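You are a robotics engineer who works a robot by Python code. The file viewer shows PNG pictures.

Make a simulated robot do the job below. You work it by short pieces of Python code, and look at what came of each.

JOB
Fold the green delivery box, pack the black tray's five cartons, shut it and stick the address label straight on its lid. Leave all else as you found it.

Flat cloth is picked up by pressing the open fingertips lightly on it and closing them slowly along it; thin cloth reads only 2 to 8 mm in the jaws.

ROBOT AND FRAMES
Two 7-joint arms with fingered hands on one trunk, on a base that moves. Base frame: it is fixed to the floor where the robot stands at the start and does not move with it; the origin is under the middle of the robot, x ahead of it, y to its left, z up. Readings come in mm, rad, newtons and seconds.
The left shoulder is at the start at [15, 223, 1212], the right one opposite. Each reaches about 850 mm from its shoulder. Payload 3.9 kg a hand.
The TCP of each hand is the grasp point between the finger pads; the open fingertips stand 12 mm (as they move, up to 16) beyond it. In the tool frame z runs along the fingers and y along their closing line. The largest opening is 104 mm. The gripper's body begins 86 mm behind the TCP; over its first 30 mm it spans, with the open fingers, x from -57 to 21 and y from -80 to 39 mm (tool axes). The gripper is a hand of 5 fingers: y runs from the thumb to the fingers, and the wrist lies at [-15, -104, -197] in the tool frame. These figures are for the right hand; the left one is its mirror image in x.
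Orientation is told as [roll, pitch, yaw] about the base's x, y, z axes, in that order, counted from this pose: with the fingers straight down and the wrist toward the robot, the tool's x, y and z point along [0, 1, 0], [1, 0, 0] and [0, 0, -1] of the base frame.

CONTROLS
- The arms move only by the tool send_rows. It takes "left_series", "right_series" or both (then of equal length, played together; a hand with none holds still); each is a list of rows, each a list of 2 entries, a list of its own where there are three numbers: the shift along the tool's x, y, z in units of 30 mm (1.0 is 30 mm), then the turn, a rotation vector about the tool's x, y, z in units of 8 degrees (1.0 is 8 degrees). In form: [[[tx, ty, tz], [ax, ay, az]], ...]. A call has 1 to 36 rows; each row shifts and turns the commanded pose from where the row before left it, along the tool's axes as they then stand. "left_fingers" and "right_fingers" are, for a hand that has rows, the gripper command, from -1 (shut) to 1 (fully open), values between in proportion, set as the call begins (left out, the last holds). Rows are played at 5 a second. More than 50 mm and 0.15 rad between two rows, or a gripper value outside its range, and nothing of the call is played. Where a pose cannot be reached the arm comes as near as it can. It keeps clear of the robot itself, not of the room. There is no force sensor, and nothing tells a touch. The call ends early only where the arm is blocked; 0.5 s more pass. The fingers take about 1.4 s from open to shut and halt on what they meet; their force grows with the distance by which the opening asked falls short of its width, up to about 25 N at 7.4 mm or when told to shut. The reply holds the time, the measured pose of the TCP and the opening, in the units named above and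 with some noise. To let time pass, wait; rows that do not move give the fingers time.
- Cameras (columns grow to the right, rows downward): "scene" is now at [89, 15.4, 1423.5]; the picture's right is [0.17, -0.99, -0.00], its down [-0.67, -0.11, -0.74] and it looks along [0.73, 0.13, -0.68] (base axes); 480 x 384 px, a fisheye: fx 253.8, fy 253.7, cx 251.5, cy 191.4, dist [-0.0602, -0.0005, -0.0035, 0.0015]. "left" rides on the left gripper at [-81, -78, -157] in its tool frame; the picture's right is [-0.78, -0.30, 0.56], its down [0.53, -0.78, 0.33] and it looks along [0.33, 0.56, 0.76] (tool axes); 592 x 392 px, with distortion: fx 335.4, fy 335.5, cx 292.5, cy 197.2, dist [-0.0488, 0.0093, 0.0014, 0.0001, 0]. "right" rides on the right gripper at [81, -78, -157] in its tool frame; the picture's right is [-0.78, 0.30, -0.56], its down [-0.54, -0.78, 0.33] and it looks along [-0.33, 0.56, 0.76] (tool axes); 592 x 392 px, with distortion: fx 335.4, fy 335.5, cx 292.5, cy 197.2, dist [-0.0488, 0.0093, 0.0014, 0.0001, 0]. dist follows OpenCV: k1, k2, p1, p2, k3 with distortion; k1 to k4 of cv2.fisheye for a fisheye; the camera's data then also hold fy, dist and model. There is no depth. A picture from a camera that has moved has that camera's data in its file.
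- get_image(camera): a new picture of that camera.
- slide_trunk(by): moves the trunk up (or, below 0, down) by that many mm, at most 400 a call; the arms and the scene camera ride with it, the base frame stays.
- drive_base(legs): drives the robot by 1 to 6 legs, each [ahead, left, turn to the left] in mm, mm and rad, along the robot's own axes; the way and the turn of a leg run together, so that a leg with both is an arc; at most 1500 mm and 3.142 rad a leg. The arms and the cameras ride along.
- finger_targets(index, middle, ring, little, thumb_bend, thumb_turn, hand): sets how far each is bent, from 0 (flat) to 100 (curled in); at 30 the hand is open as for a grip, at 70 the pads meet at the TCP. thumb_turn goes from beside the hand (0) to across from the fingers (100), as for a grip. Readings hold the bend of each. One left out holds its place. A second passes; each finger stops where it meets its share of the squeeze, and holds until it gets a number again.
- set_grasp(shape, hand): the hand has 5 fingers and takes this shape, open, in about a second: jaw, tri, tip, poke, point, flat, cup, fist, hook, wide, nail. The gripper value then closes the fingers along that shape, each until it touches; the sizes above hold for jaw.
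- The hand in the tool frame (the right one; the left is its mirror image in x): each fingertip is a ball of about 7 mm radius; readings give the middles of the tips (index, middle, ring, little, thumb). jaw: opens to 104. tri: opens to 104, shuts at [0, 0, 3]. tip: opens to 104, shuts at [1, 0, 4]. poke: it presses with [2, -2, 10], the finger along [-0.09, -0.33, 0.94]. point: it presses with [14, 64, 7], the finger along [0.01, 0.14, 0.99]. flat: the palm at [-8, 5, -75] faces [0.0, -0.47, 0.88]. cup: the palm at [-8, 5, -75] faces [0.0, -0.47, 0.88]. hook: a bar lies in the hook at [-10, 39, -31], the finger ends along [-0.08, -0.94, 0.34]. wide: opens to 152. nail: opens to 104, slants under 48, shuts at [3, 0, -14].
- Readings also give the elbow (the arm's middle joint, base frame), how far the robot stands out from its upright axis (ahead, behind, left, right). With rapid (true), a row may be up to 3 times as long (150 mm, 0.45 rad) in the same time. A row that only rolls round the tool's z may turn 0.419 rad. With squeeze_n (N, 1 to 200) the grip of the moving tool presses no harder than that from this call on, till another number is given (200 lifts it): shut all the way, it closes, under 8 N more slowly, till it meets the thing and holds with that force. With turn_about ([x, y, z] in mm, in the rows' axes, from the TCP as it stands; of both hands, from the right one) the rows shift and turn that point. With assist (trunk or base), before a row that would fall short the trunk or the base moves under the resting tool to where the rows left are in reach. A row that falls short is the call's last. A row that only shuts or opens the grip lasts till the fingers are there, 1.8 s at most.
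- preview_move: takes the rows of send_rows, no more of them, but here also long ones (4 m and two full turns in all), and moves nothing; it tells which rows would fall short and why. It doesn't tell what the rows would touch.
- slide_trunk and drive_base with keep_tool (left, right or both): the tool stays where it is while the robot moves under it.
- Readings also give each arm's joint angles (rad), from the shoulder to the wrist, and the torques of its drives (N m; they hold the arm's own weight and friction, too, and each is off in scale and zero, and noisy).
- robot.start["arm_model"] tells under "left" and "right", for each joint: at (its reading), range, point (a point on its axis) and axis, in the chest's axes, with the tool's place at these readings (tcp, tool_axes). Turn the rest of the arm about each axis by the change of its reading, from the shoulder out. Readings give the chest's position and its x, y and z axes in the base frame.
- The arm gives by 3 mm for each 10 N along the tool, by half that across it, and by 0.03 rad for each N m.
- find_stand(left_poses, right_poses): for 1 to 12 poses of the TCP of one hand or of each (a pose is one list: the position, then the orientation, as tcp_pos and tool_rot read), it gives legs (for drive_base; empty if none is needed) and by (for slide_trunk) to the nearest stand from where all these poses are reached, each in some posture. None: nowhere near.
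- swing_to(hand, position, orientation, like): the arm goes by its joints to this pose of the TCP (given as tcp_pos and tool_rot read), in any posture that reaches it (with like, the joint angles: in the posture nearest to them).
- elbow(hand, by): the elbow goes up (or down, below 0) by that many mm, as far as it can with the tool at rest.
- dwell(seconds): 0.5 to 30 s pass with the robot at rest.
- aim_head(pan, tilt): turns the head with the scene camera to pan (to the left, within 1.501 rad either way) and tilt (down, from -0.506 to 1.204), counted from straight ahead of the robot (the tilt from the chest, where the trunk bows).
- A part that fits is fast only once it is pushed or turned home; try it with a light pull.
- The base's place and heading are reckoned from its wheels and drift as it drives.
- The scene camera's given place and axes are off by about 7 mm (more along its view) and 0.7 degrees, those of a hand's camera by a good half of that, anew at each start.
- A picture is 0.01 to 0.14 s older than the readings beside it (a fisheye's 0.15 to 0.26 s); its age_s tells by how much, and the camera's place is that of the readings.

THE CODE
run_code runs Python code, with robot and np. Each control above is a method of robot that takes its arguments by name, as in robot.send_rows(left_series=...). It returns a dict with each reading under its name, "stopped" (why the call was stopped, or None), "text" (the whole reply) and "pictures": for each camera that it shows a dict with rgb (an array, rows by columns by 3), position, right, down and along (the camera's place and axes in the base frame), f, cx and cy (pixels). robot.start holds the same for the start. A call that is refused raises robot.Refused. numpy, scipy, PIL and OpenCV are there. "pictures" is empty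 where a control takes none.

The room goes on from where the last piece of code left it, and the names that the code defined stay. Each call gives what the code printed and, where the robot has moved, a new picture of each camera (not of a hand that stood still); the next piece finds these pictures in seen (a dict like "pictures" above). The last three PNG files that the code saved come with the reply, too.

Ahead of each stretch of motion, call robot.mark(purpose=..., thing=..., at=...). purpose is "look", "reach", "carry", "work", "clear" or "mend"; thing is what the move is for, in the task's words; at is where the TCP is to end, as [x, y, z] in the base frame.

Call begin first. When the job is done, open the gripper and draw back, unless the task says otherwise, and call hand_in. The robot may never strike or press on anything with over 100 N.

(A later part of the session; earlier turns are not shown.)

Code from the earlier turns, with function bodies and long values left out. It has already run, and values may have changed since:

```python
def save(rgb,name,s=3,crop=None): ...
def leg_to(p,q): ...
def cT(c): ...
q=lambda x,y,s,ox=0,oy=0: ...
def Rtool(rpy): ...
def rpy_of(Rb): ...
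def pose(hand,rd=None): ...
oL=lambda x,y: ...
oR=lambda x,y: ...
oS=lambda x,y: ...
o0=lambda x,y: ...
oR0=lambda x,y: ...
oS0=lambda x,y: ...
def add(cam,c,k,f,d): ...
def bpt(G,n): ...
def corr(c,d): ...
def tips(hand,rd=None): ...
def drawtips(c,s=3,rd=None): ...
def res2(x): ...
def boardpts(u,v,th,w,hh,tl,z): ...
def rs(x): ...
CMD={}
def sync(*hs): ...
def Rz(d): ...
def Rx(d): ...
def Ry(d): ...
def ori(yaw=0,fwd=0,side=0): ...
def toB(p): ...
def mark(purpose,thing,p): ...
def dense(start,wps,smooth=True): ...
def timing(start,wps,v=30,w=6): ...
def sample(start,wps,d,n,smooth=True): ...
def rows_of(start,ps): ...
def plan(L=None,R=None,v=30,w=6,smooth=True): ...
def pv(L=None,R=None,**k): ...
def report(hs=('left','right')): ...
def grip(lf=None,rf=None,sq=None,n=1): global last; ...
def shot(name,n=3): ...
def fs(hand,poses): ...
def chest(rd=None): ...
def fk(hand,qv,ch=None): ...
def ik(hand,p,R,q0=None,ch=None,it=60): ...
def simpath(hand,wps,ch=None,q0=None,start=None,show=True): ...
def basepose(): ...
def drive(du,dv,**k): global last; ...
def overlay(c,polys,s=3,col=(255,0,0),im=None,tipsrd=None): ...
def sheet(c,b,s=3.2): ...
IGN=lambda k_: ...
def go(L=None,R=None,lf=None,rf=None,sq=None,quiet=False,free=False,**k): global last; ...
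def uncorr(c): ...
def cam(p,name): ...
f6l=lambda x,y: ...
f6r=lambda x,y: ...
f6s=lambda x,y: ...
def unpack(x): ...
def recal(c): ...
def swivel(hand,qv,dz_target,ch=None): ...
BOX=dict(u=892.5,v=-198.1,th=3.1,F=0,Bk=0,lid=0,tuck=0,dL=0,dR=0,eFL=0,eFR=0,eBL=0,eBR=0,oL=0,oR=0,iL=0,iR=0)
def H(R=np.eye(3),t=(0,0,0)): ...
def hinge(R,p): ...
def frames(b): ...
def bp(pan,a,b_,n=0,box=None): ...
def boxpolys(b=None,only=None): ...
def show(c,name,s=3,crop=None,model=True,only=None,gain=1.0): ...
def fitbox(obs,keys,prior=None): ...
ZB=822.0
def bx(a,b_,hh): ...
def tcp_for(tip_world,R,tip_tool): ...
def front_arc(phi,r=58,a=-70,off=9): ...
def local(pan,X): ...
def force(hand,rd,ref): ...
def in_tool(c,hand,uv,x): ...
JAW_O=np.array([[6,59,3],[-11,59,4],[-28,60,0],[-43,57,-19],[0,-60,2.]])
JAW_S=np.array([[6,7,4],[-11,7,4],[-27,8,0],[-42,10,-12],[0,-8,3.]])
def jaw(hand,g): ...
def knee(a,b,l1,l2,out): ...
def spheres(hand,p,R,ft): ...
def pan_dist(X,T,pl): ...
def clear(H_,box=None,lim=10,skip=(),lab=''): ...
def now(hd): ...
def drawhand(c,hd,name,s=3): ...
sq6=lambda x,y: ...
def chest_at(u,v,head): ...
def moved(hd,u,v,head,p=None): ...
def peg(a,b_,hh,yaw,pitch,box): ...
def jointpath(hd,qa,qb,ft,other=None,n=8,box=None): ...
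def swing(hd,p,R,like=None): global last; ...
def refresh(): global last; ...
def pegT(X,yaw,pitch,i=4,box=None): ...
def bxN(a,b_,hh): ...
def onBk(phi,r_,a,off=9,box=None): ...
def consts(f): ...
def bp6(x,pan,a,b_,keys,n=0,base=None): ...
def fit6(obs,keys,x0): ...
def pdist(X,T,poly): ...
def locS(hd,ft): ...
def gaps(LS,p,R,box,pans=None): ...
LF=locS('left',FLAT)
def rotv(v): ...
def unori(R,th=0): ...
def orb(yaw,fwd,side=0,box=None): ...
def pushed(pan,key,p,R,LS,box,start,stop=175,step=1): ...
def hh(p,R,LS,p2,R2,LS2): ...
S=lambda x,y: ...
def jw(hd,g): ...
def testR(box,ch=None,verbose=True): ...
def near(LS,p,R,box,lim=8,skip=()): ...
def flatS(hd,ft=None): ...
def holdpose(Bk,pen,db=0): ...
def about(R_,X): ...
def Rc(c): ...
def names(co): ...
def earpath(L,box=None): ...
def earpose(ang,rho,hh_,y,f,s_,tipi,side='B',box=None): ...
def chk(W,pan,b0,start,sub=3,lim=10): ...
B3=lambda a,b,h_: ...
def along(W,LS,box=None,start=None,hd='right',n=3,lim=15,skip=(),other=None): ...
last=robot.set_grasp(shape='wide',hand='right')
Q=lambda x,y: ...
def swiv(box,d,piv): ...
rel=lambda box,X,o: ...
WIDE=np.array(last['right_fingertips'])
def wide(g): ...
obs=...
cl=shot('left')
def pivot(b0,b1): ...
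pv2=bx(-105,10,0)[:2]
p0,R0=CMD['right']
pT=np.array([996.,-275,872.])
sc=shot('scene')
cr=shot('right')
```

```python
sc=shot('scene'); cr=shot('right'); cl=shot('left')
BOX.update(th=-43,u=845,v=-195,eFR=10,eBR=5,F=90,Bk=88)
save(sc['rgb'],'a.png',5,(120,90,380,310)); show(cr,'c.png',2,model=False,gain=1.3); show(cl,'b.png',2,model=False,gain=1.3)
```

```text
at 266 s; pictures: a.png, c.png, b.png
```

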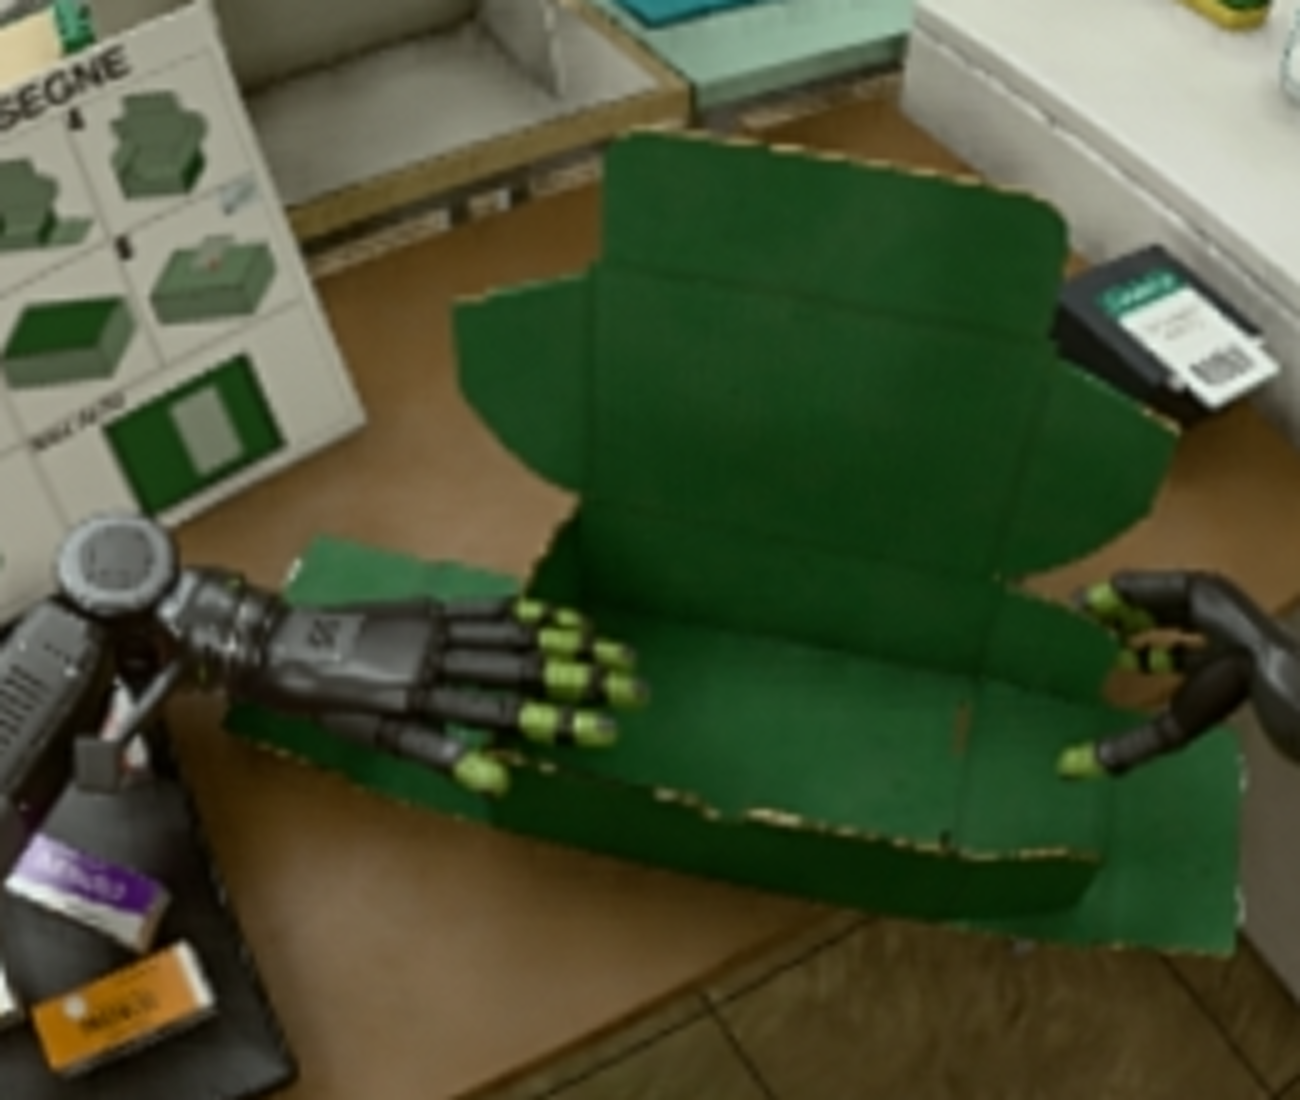

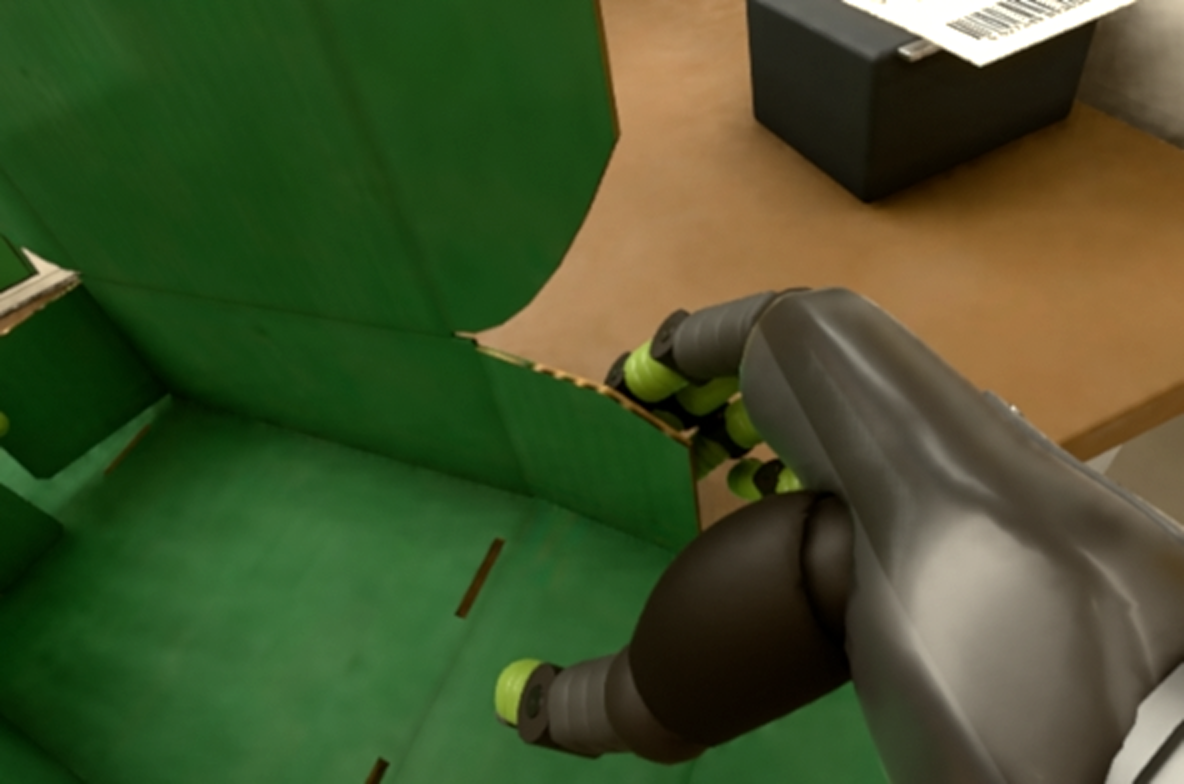

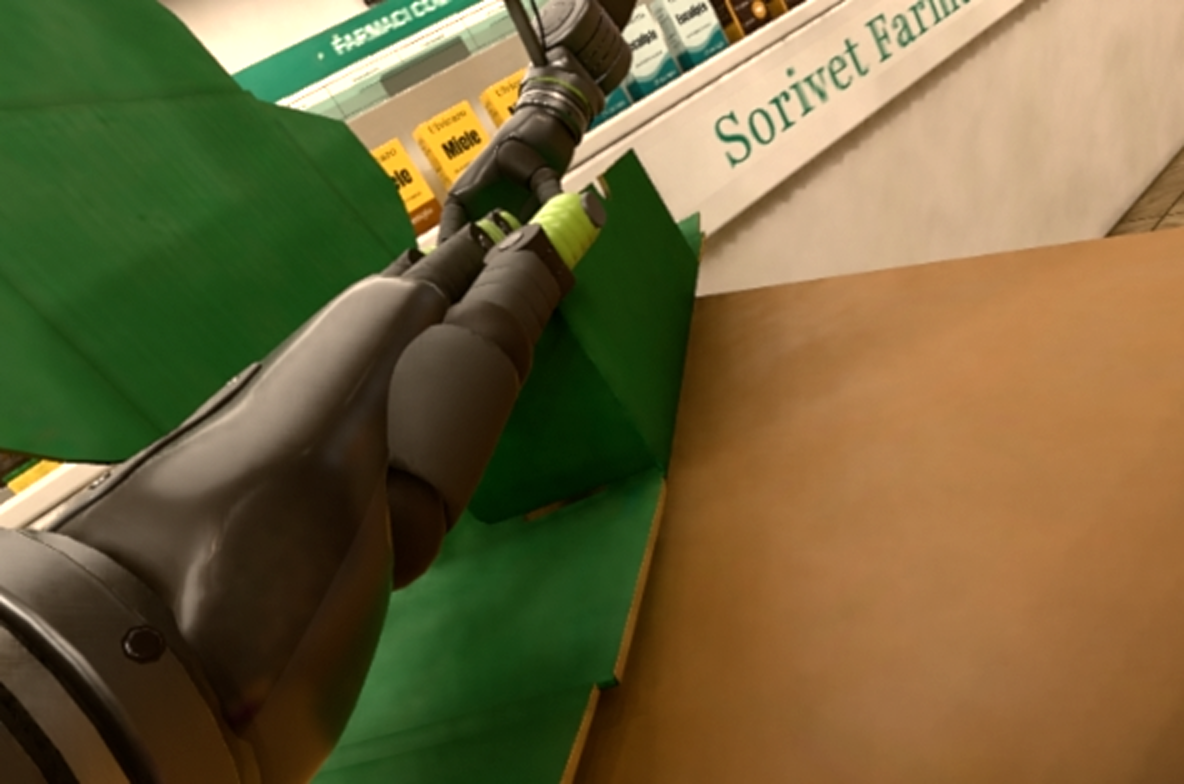

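```python
obs=[(cr,'base',111,40.5,Q(480,578)),(cr,'Bk',114.5,155,Q(474,337)),(cr,'Bk',-114.5,155,Q(78,278)),(cr,'eBR',186.5,136.5,Q(692,445)),(cr,'dR',174,218.3,Q(619,135)),(cr,'base',111,-25,Q(383,760)),(cr,'eBL',-186.5,81,Q(45,478)),(cr,'base',-111,40.5,Q(128,448)),(cr,'eFL',-186.5,-81,Q(63,527)),
 (sc,'iR',278,-70.5,S(1231,953)),(sc,'iL',-278,70.5,S(317,535)),(sc,'lid',-106.8,303,S(603,264)),(sc,'F',114.5,-152,S(975,858)),(sc,'eFR',186.5,-136.5,S(1102,860)),(cl,'oL',-194,-77.4,Q(615,683)),(cl,'F',114.5,-152,Q(632,150)),(cl,'base',-116.5,-76,Q(664,474))]
BOX['eFL']=100
fitbox(obs,['u','v','th','F','Bk','lid','eFR','eBR','eBL','eFL','oL'])
show(sc,'a.png',5,(120,90,380,310),model=True); show(cr,'c.png',2,model=True,gain=1.3)
pL,RL=pose('left'); LSL=flatS('left',last['left_fingertips'])
print(near(LSL,pL,RL,BOX,10))
for t in tips('left'): print(local('base',t).round())
print(near(locS('right',wide(-.1)),*pose('right'),BOX,10))
```

```text
{'u': 844.9, 'v': -193.9, 'th': -44.1, 'F': 89.5, 'Bk': 81.5, 'lid': -1.2, 'eFR': 16.4, 'eBR': 6.1, 'eBL': 82.6, 'eFL': 101.4, 'oL': 2.1} res [ 0.4 -0.3 -0.8  0.3  0.2 -2.7 -1.4 -0.9 -0.2  1.4  0.3  0.8 -1.9  2.2  1.1  0.5  0.8 -0.6  1.1  0.6  0.4  1.  -0.8 -3.9 -0.4  0.3  1.7 -0.3  1.1 -1.1 -0.3
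 -1.2 -3.6  0.3]
{'F': (-1.3, 'Td'), 'eBL': (1.3, 'Ld'), 'eFL': (-8.5, 'Mp'), 'tray': (3, 'wrist')}
[-64. -54.  76.]
[-54. -30.  75.]
[-67.  -9.  70.]
[-94.  10.  63.]
[-105.  -88.   72.]
{'eBR': (-1.3, 'Itip')}
at 266 s; pictures: a.png, c.png
```

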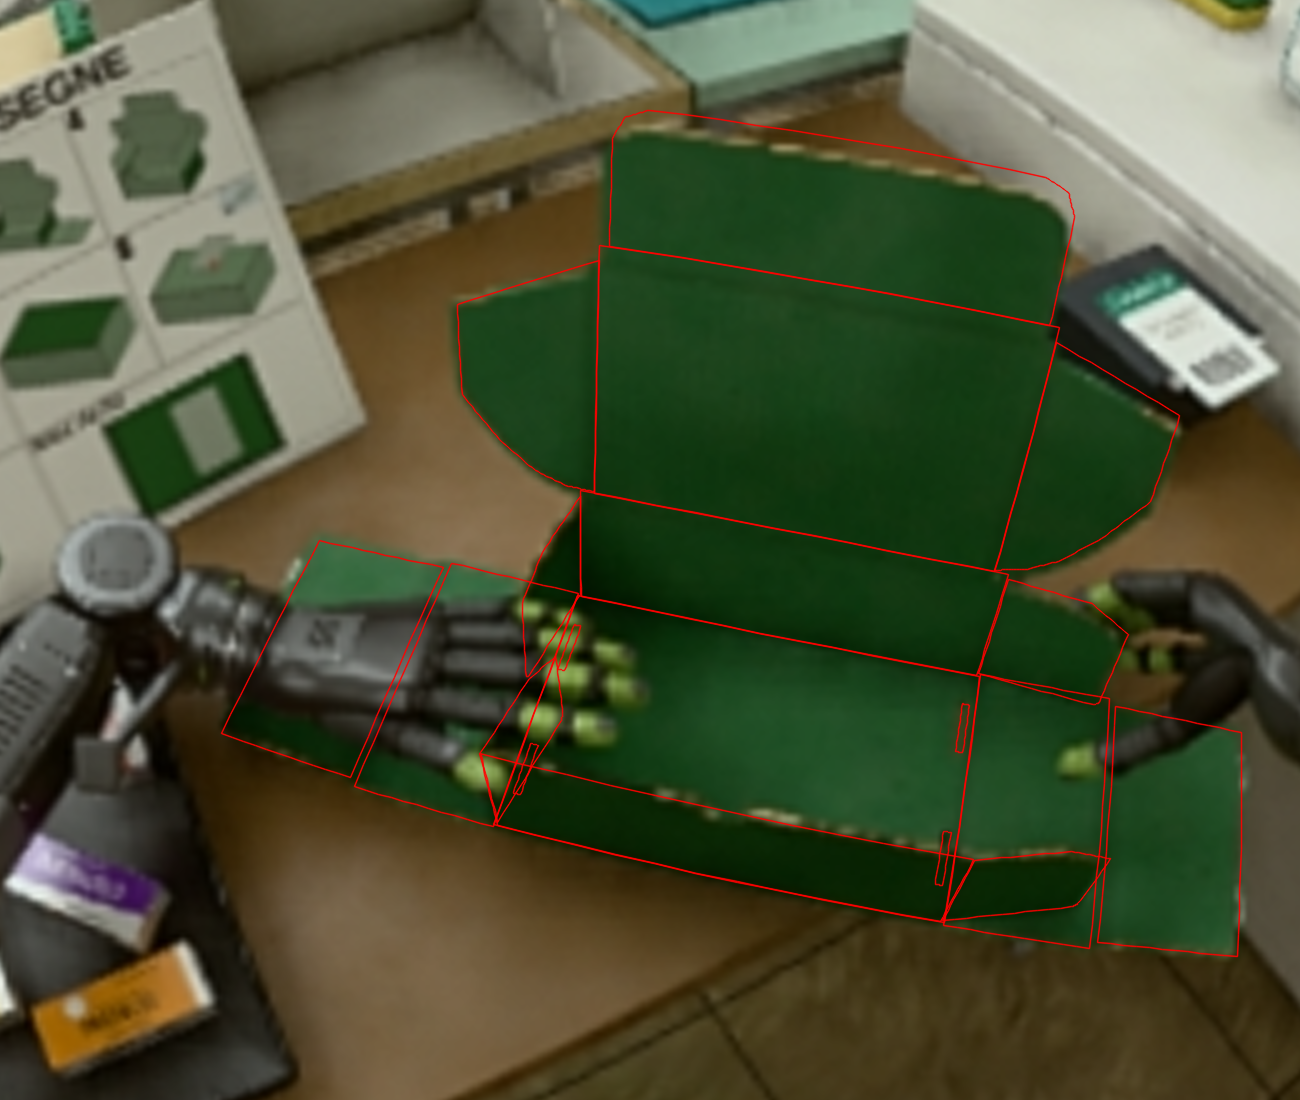

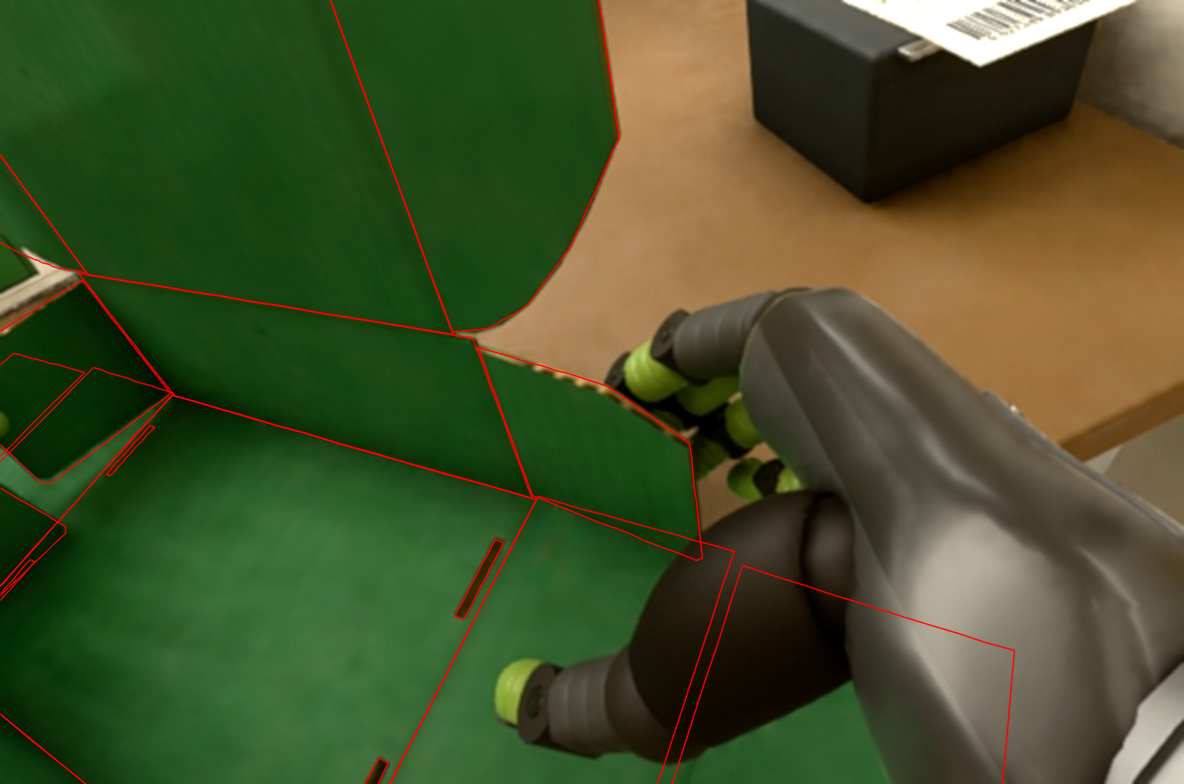

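```python
pL,RL=CMD['left']
wl=[(pL+Rz(BOX['th'])@[-3,-3,22],RL),(pL+Rz(BOX['th'])@[10,-8,55],RL)]
mark('clear','left ears of the green delivery box',wl[-1][0])
go(L=wl,v=14)
sc=shot('scene'); cr=shot('right'); cl=shot('left')
show(sc,'a.png',5,(120,90,380,310),model=True); show(cr,'c.png',2,model=True,gain=1.3); show(cl,'b.png',2,model=True,gain=1.3)
print(last['right_fingertips'])
```

```text
left at [ 718.3 -163.6  872.5] err [-0.6 -0.9 -0.4] rot err [-0.   0.1  0.2] w 0.0 elbow [ 342.6 -207.9  960.6] tq [13.0, 4.43, 4.07, 3.83, 1.14, 0.0, -0.03]
[[5.7, 42.2, 4.0], [-10.5, 42.0, 4.1], [-27.2, 42.0, 0.0], [-41.8, 41.4, -12.1], [-0.1, -43.7, 3.2]]
at 268 s; pictures: scene, right, left, a.png, c.png, b.png
```

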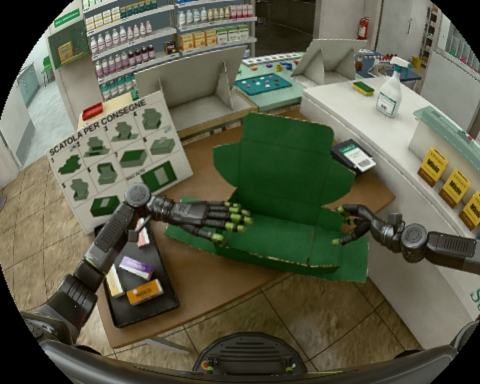

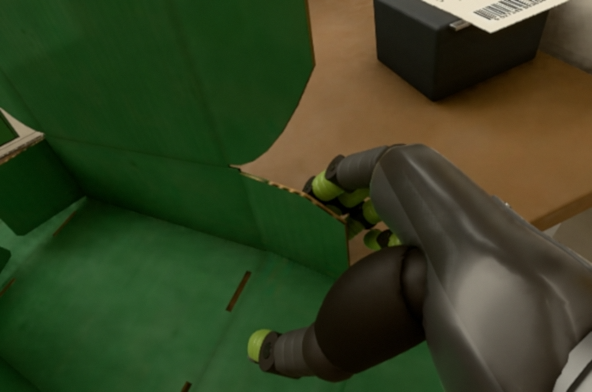

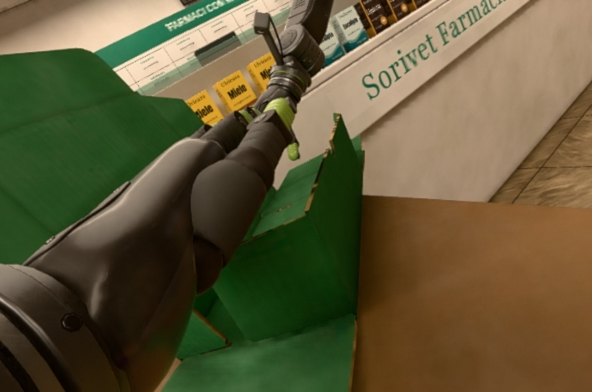

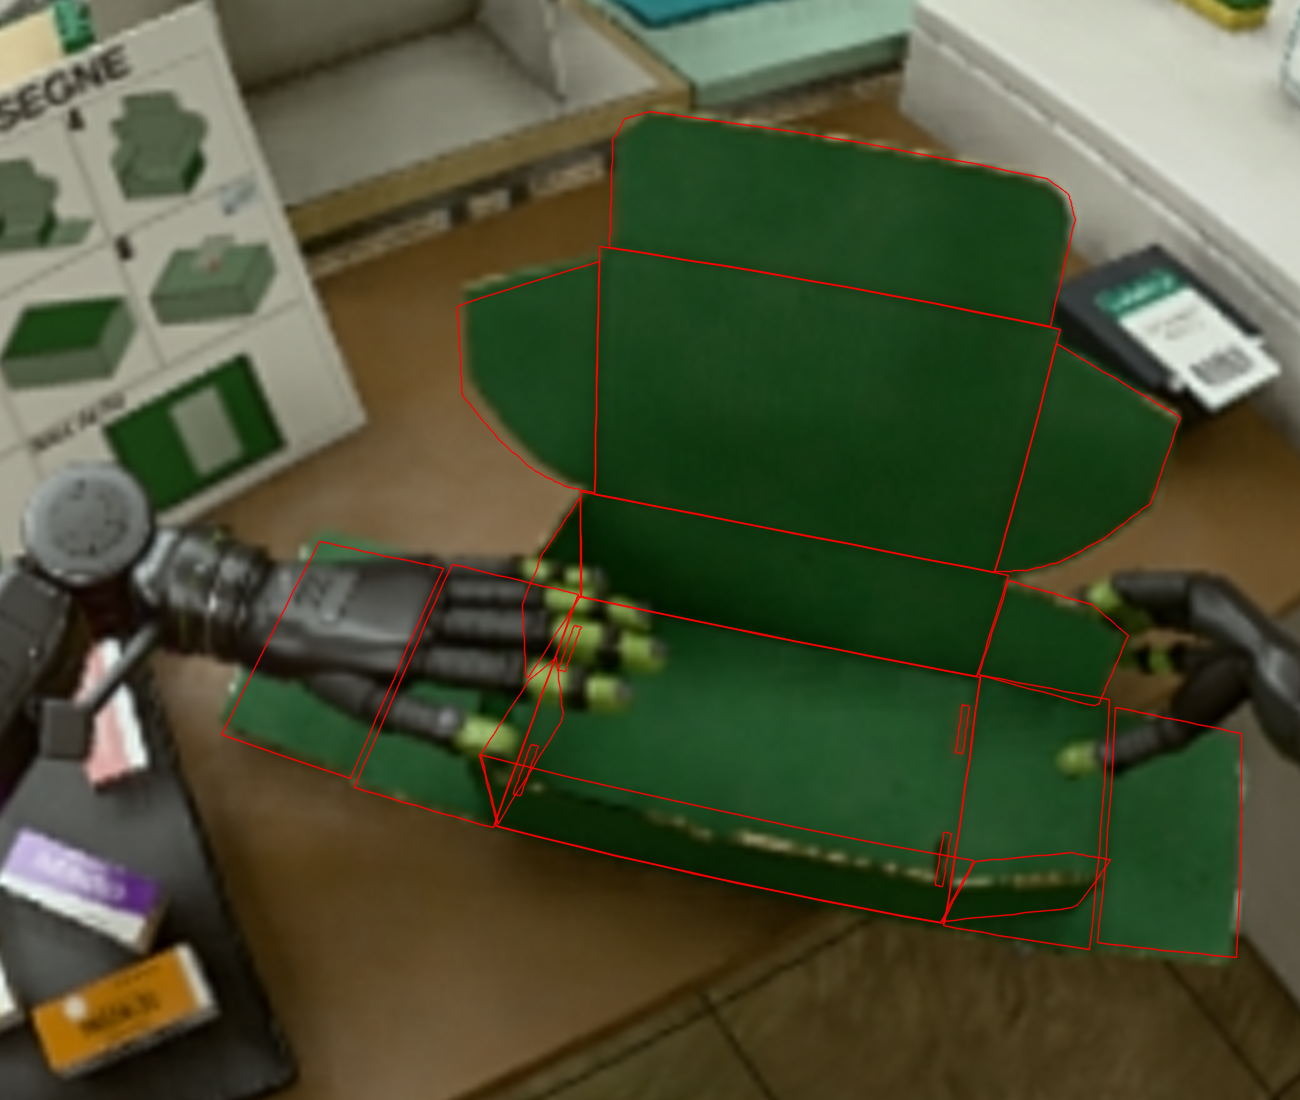

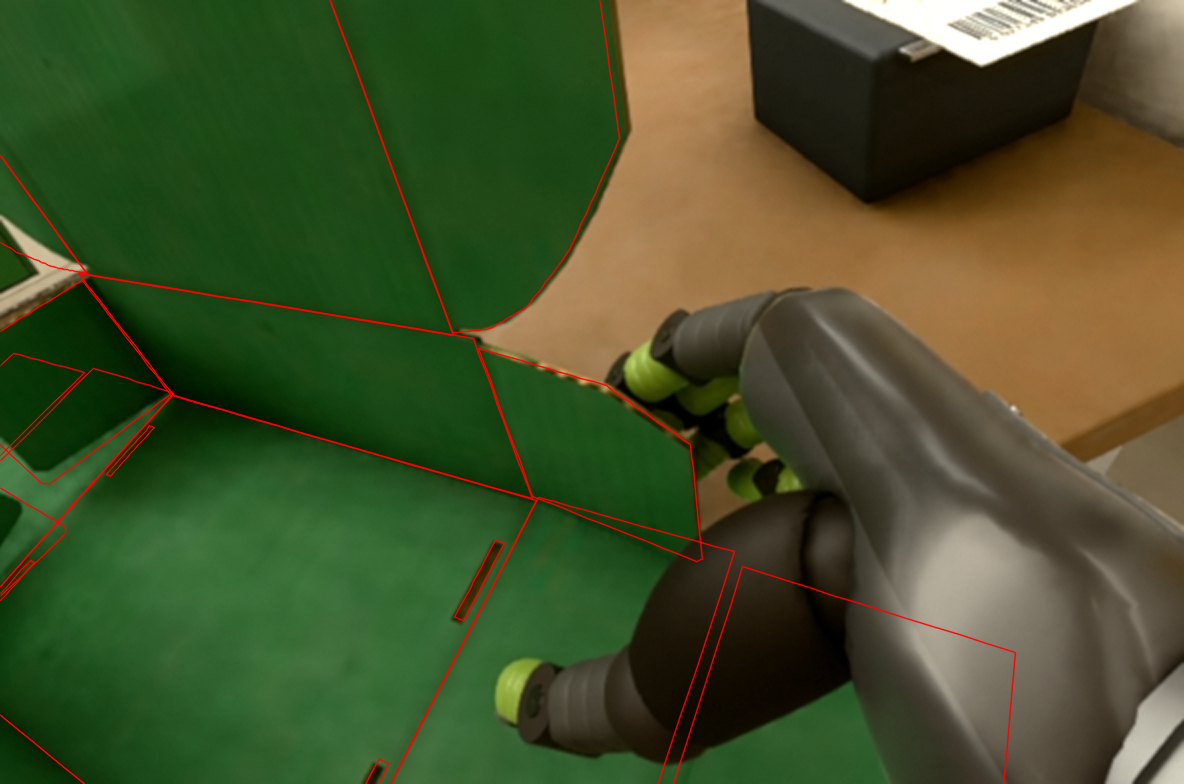

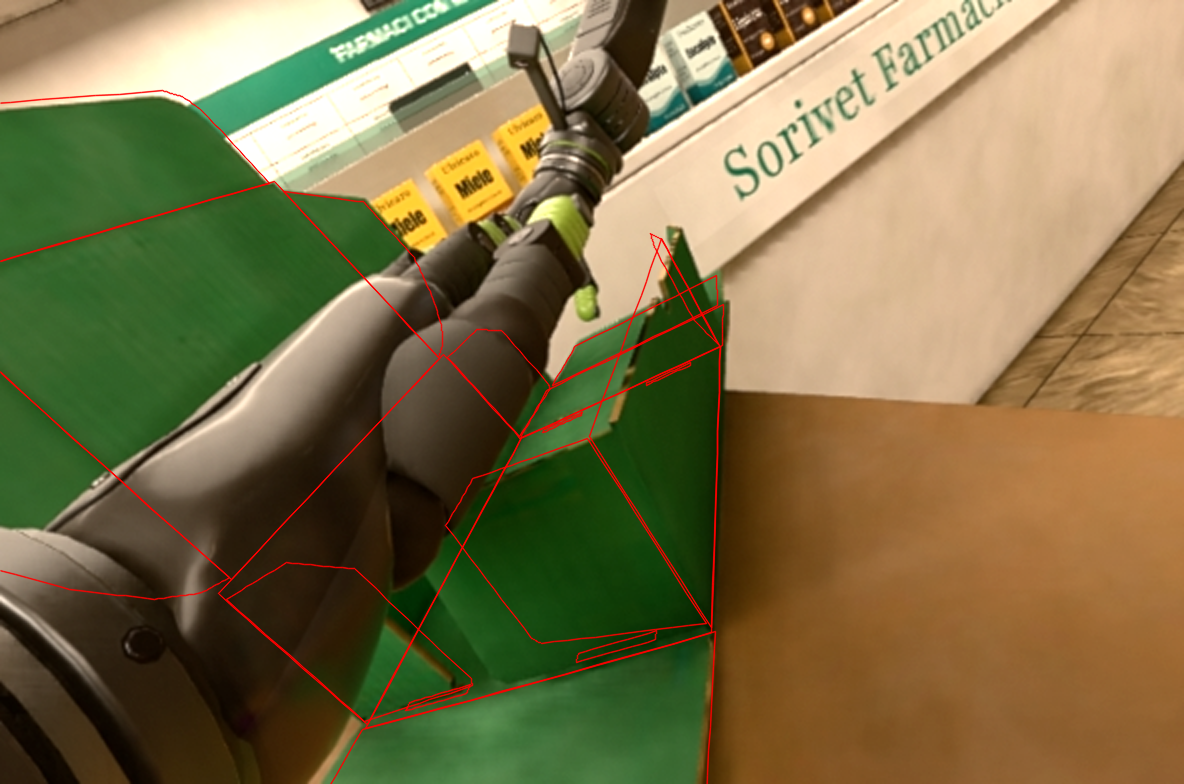

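```python
obs=[(cr,'base',111,40.5,Q(477,582)),(cr,'Bk',114.5,155,Q(481,339)),(cr,'Bk',-114.5,155,Q(88,272)),(cr,'eBR',186.5,136.5,Q(694,445)),(cr,'dR',174,218.3,Q(629,129)),(cr,'base',111,-25,Q(378,765)),(cr,'eBL',-186.5,81,Q(38,470)),(cr,'base',-111,40.5,Q(128,448)),(cr,'eFL',-186.5,-81,Q(20,500)),
 (sc,'iR',278,-70.5,S(1228,961)),(sc,'iL',-278,70.5,S(317,531)),(sc,'F',114.5,-152,S(975,882)),(sc,'eFR',186.5,-136.5,S(1105,882)),(cl,'F',114.5,-152,Q(678,228)),(cl,'base',-116.5,-76,Q(714,633)),(cl,'F',-114.5,-152,Q(610,430))]
fitbox(obs,['u','v','th','F','Bk','lid','eFR','eBR','eBL','eFL'])
JL=jaw('left',1); LJL=locS('left',JL)
Rp=orb(0,-6,-12)
for bT in (-44,-48,-52,-56,-60):
    z=(JL@Rp.T)[:,2]; p=bx(-32,bT,0); p[2]=ZB+7.5-z[:4].min()
    print(bT,local('base',p).round(),pushed('F','F',p,Rp,LJL,dict(BOX),70,130),gaps(LJL,p,Rp,dict(BOX,F=89),['F','eFL','eBL','base','lid']),(z-z[:4].min()).round())
```

```text
{'u': 844.3, 'v': -194.1, 'th': -44.7, 'F': 83.4, 'Bk': 79.1, 'lid': -2.1, 'eFR': 13.5, 'eBR': 5.8, 'eBL': 78.0, 'eFL': 77.9} res [ 1.   0.3 -1.8 -1.3 -0.9 -1.9 -0.8 -0.6  1.3  1.5  0.7  1.2 -1.8  1.4  1.6  0.2 -0.2  1.5  1.2  0.3  0.9  1.5 -1.5 -0.5  0.8 -0.1 -0.7  1.7 -2.6  1.3  0.9
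 -0.3]
-44 [-32. -44.  20.] (100, 'Tp', [-43, -158, -12]) {'F': (-12.0, 'Tp', -1), 'eFL': (21.9, 'palm', 32), 'eBL': (32.8, 'Lp', 42), 'base': (-0.3, 'Mtip', 8), 'lid': (71.7, 'Mp', 69)} [ 4.  0.  0. 16. 17.]
-48 [-32. -48.  20.] (97, 'Tp', [-43, -158, -12]) {'F': (-8.3, 'Tp', -5), 'eFL': (20.7, 'palm', 32), 'eBL': (33.8, 'Lp', 43), 'base': (-0.3, 'Mtip', 8), 'lid': (75.5, 'Mp', 73)} [ 4.  0.  0. 16. 17.]
-52 [-32. -52.  20.] (94, 'Tp', [-43, -158, -12]) {'F': (-4.8, 'Tp', -6), 'eFL': (19.8, 'palm', 31), 'eBL': (34.9, 'Lp', 44), 'base': (-0.3, 'Mtip', 8), 'lid': (79.3, 'Mp', 77)} [ 4.  0.  0. 16. 17.]
-56 [-32. -56.  20.] (91, 'Tp', [-43, -159, -11]) {'F': (-1.8, 'Tp', -10), 'eFL': (19.0, 'palm', 30), 'eBL': (36.0, 'Lp', 45), 'base': (-0.3, 'Mtip', 8), 'lid': (83.1, 'Mp', 81)} [ 4.  0.  0. 16. 17.]
-60 [-32. -60.  20.] (88, 'Tp', [-43, -159, -11]) {'F': (1.7, 'Tp', -14), 'eFL': (18.3, 'palm', 29), 'eBL': (37.4, 'Lp', 46), 'base': (-0.3, 'Mtip', 8), 'lid': (87.0, 'Mp', 85)} [ 4.  0.  0. 16. 17.]
at 268 s; pictures: none, as the robot has not moved
```

```python
pPin=bx(-32,-60,20); pPin[2]=ZB+7.5-(JL@Rp.T)[:4,2].min()
Wp=[(bx(-32,-62,118),Rp)]
along(Wp,LF,BOX,hd='left',n=4,lim=25); pv(L=Wp+[(pPin,Rp)],v=35,w=8)
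simpath('left',Wp+[(pPin,Rp)],q0=np.array(last['left_joint angles']))
mark('reach','floor of the green delivery box',pPin)
go(L=Wp,v=35,w=8)
last=robot.set_grasp(shape='jaw',hand='left'); print(last['left_fingertips'])
```

```text
* [-111.  -66.   51.] {} 
  [-91. -65.  68.] {} 
  [-72. -64.  84.] {} 
  [-52. -63. 101.] {} 
* [-32. -62. 118.] {} 
15 rows: ['every row is in reach']
left [ 777.9 -215.6  940. ] err 0/0 worst 0 elbow [ 434. -188.  969.] wrist [ 679. -236. 1140.] q [0.68, 0.3, -0.87, 2.16, 0.52, -1.75, 0.97]
left [ 779.3 -214.2  841.8] err 0/0 worst 0 elbow [ 395. -218.  943.] wrist [ 681. -235. 1042.] q [0.52, 0.37, -0.97, 2.03, 0.37, -1.46, 0.93]
left at [ 775.9 -214.   937.5] err [-2.1  1.6 -2.5] rot err [ 0.3 -0.   0.2] w 0.0 elbow [ 433.4 -193.9  963.9] tq [12.52, -0.02, 3.81, 3.61, -0.32, 0.52, 0.04]
[[-5.8, 61.9, 1.5], [11.1, 62.3, 3.8], [27.8, 64.7, -2.0], [45.6, 62.1, -21.7], [-11.2, -50.5, 4.1]]
at 272 s; pictures: scene, left
```

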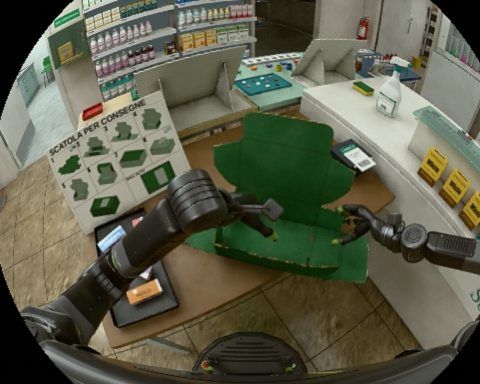

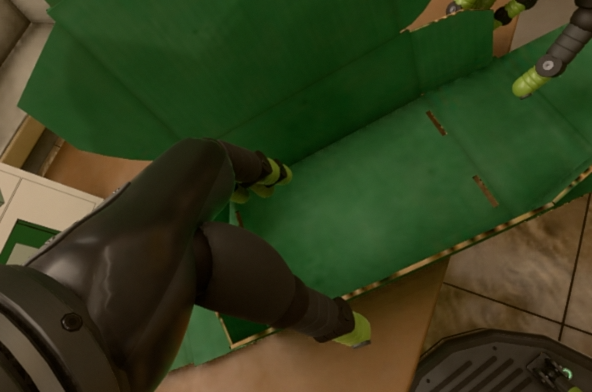

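```python
go(L=[(pPin+[0,0,14],Rp,28),(pPin-[0,0,10],Rp,8)],lf=1)
print(last['left_fingertips'])
sc=shot('scene'); cr=shot('right'); cl=shot('left'); BOX['F']=88
show(sc,'a.png',5,(120,90,380,310),model=True); show(cr,'c.png',2,model=True,gain=1.3); show(cl,'b.png',2,model=True,gain=1.3)
for t in tips('left'): print(local('base',t).round())
```

```text
left at [ 781.4 -211.9  839.9] err [2.1 2.3 8.1] rot err [ 1.8 -1.3  0.2] w 94.9 elbow [ 389.9 -227.8  936.6] tq [4.07, 3.56, 0.02, -1.13, 0.43, -0.93, 0.05]
[[-6.1, 58.9, 2.3], [10.2, 58.6, 3.6], [27.0, 60.0, 0.3], [42.5, 53.4, -18.1], [0.1, -58.9, 0.7]]
[-26.   2.  13.]
[-42.   1.   8.]
[-59.   2.   8.]
[-78.  -3.  24.]
[ -32. -116.   21.]
at 275 s; pictures: scene, left, a.png, c.png, b.png
```

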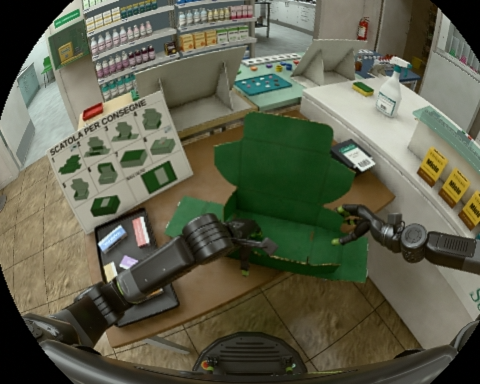

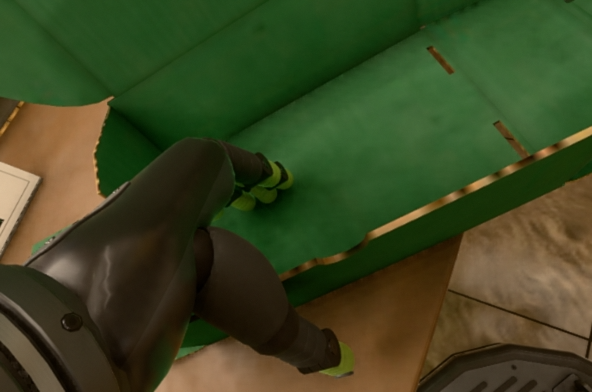

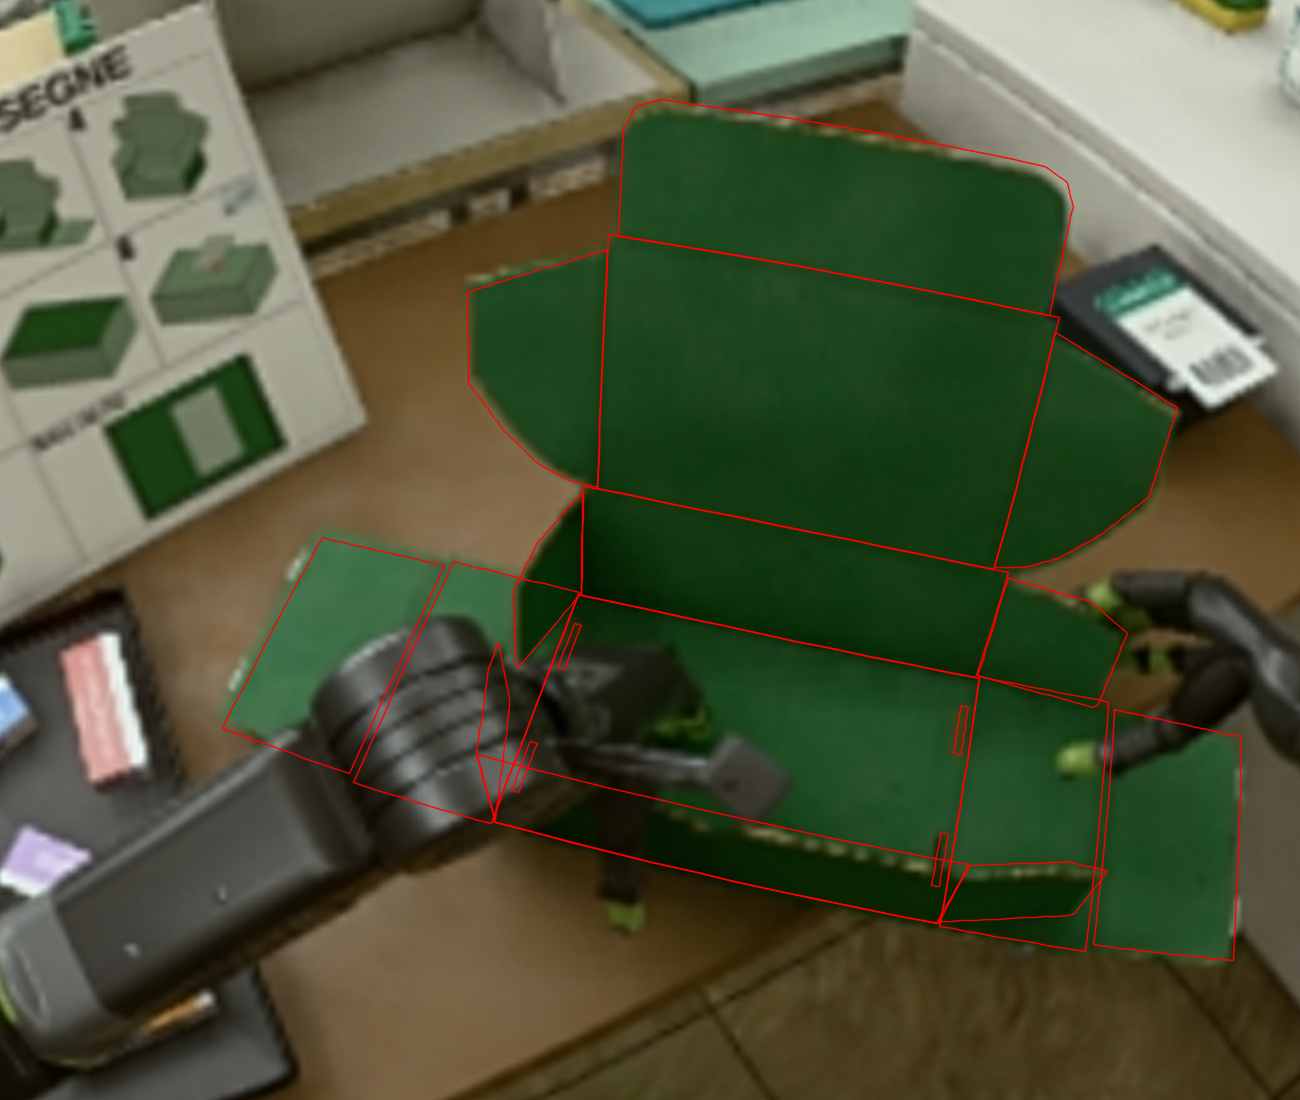

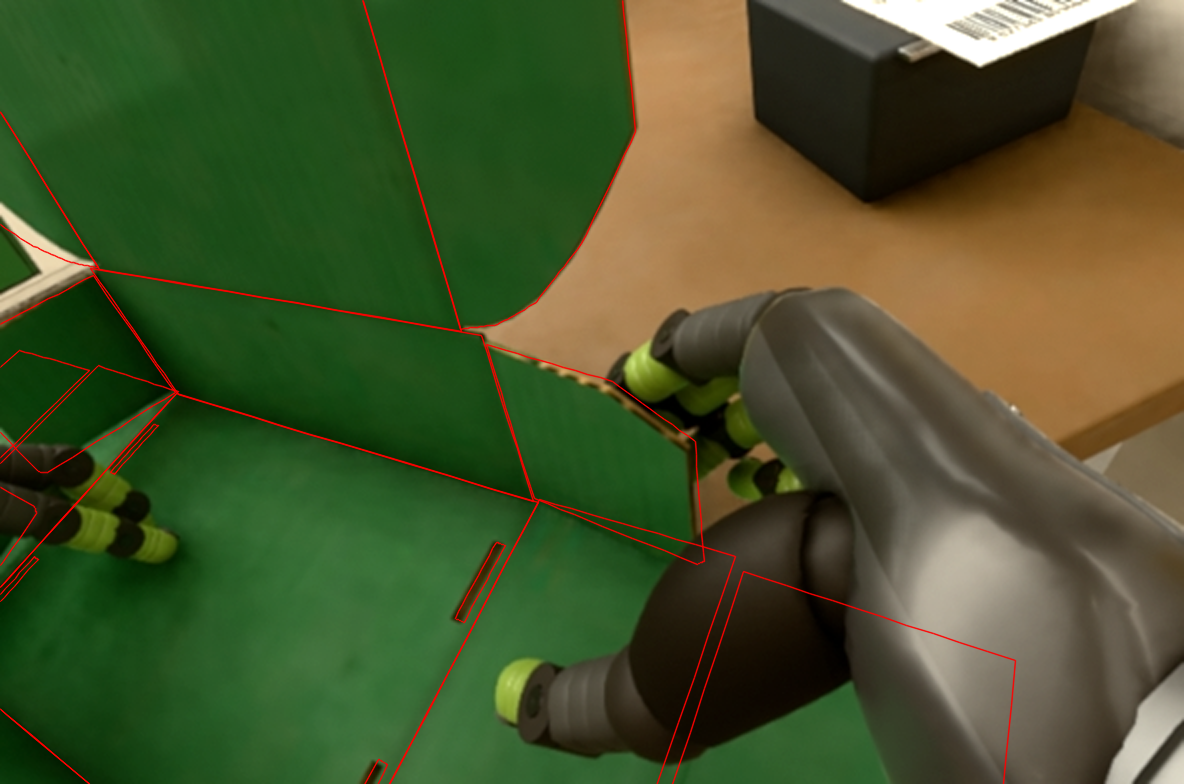

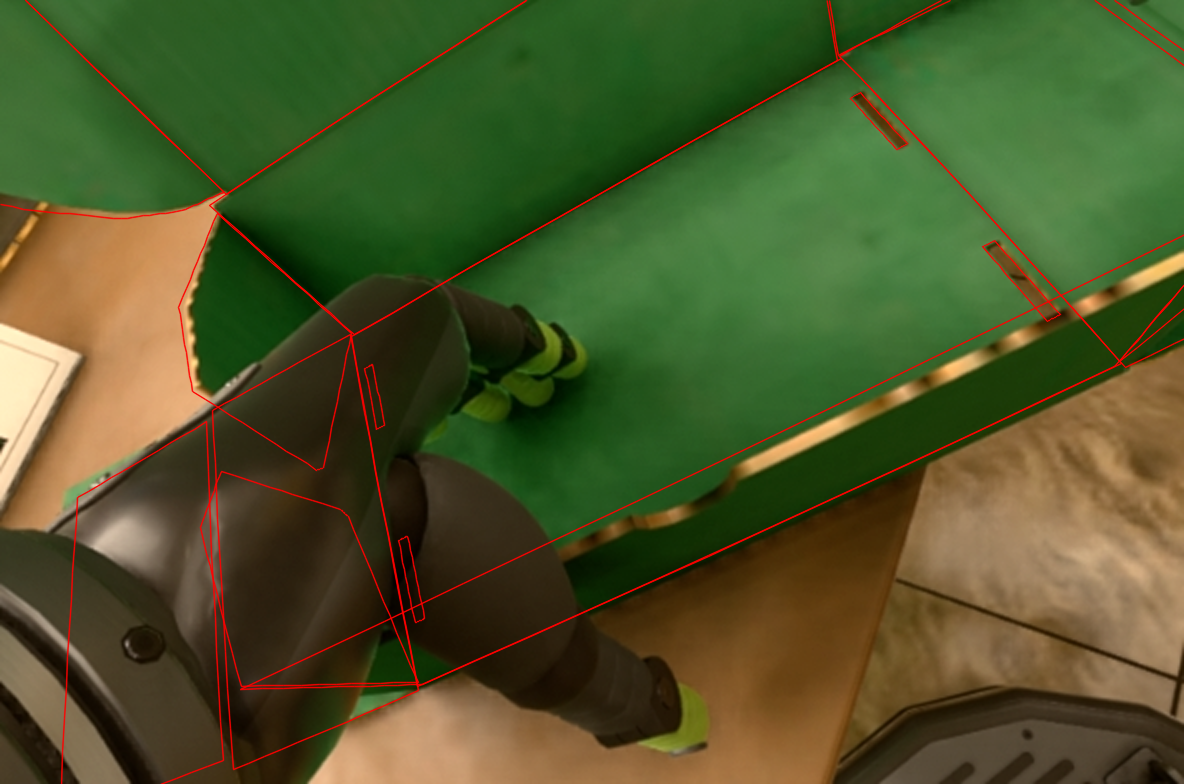

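```python
BOX['F']=85
def wide(g):
    w_=76*(g+1); t=np.zeros((5,3)); MID=np.array([[5.7,42.2,4.0],[-10.5,42.0,4.1],[-27.2,42.0,0.0],[-41.8,41.4,-12.1],[-0.1,-43.7,3.2]])
    for i in range(5):
        for k in range(3): t[i,k]=np.interp(w_,[0,68.4,104,152],[JAW_S[i,k],MID[i,k],JAW_O[i,k],WIDE[i,k]])
    return t
p0,R0=pose('right'); print(local('base',p0).round(),unori(R0,BOX['th']))
def sqtest(SQ,box):
  for X,o,g in SQ:
    p,R_=rel(box,X,o); t=wide(g); LS=locS('right',t)
    aB=pushed('eBR','eBR',p,R_,LS,box,5); aF=pushed('eFR','eFR',p,R_,LS,box,13)
    print(X,g,'I',local('base',p+R_@t[0]).round(),'T',local('base',p+R_@t[4]).round(),aB,aF,near(LS,p,R_,box,12))
sqtest([((178,40,48),(12,0,50),1),((178,12,44),(14,0,50),1),((177,-14,42),(14,0,50),1),((172,-20,42),(6,0,50),1),((162,-18,42),(-2,0,50),1),((156,-12,42),(-4,0,50),1)],BOX)
b9=dict(BOX,F=89,Bk=89)
sqtest([((156,-4,46),(-3,0,50),.3),((152,0,48),(-2,0,50),-.1),((146,0,50),(-2,0,50),-.5),((125,0,50),(-2,0,50),-.5),((106,0,50),(-2,0,50),-.5)],b9)
```

```text
[165.  48.  50.] [ 6.9  0.  50.2]
(178, 40, 48) 1 I [169. 123.  63.] T [206. -40.  58.] (5, None, None) (13, None, None) {}
(178, 12, 44) 1 I [166.  94.  59.] T [209. -67.  54.] (6, 'Id', [174, 144, -8]) (13, None, None) {'eBR': (0.4, 'Id')}
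(177, -14, 42) 1 I [165.  68.  57.] T [208. -93.  52.] (29, 'Itip', [167, 130, -7]) (13, None, None) {'eBR': (-7.4, 'Rtip')}
(172, -20, 42) 1 I [171.  63.  57.] T [ 192. -102.   52.] (31, 'Id', [186, 136, -8]) (13, None, None) {'eBR': (3.4, 'Rtip')}
(162, -18, 42) 1 I [173.  64.  57.] T [ 170. -102.   52.] (30, 'Id', [187, 136, -7]) (13, None, None) {'eBR': (4.3, 'Mtip')}
(156, -12, 42) 1 I [170.  70.  57.] T [161. -97.  52.] (29, 'Id', [185, 140, -8]) (13, None, None) {'eBR': (-0.6, 'Mtip'), 'eFR': (8.8, 'Td')}
(156, -4, 46) 0.3 I [153.  53.  49.] T [151. -61.  45.] (43, 'Itip', [159, 124, -8]) (35, 'Ttip', [154, -120, -8]) {'eBR': (9.9, 'Rtip'), 'eFR': (-2.0, 'Ttip')}
(152, 0, 48) -0.1 I [147.  42.  50.] T [148. -44.  46.] (57, 'Itip', [161, 125, -7]) (55, 'Ttip', [161, -121, -8]) {'eBR': (10.5, 'Md'), 'eFR': (8.0, 'Td')}
(146, 0, 50) -0.5 I [140.  27.  52.] T [143. -28.  48.] (71, 'Itip', [170, 127, -7]) (69, 'Ttip', [171, -123, -8]) {}
(125, 0, 50) -0.5 I [119.  27.  52.] T [122. -28.  48.] (94, 'Itip', [164, 127, -7]) (92, 'Ttip', [163, -123, -8]) {}
(106, 0, 50) -0.5 I [100.  27.  52.] T [103. -28.  48.] (115, 'Itip', [166, 127, -7]) (113, 'Ttip', [164, -123, -7]) {}
at 275 s; pictures: none, as the robot has not moved
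```

```python
W=[rel(BOX,(175,38,48),(12,0,50))+(3.5,),rel(BOX,(173,12,44),(14,0,50)),rel(BOX,(171,-12,42),(14,0,50)),rel(BOX,(163,-16,42),(5,0,50)),rel(BOX,(152,-12,42),(-3,0,50))]
pv(R=W,v=14,w=5)
mark('reach','both right ears of the green delivery box',W[-1][0])
go(R=W,v=14,w=5,rf=1)
print(last['right_fingertips'])
BOX.update(eBR=22,Bk=88)
sc=shot('scene'); cl=shot('left'); cr=shot('right')
show(sc,'a.png',5,(120,90,380,310),model=True); show(cr,'c.png',2,model=True,gain=1.3); show(cl,'b.png',2,model=True,gain=1.3)
```

```text
13 rows: ['every row is in reach']
right at [ 942.9 -311.1  864.4] err [-1.  -1.5  0.4] rot err [ 0.3  0.3 -0.3] w 152.1 elbow [1094.1 -729.  1133.2] tq [8.53, 6.24, 6.46, 3.47, -0.73, 0.01, -0.1]
[[5.6, 82.7, -15.0], [-11.2, 82.9, -12.0], [-28.1, 84.5, -17.4], [-45.3, 76.9, -35.7], [-0.6, -82.5, -16.6]]
at 282 s; pictures: scene, right, a.png, c.png, b.png
```

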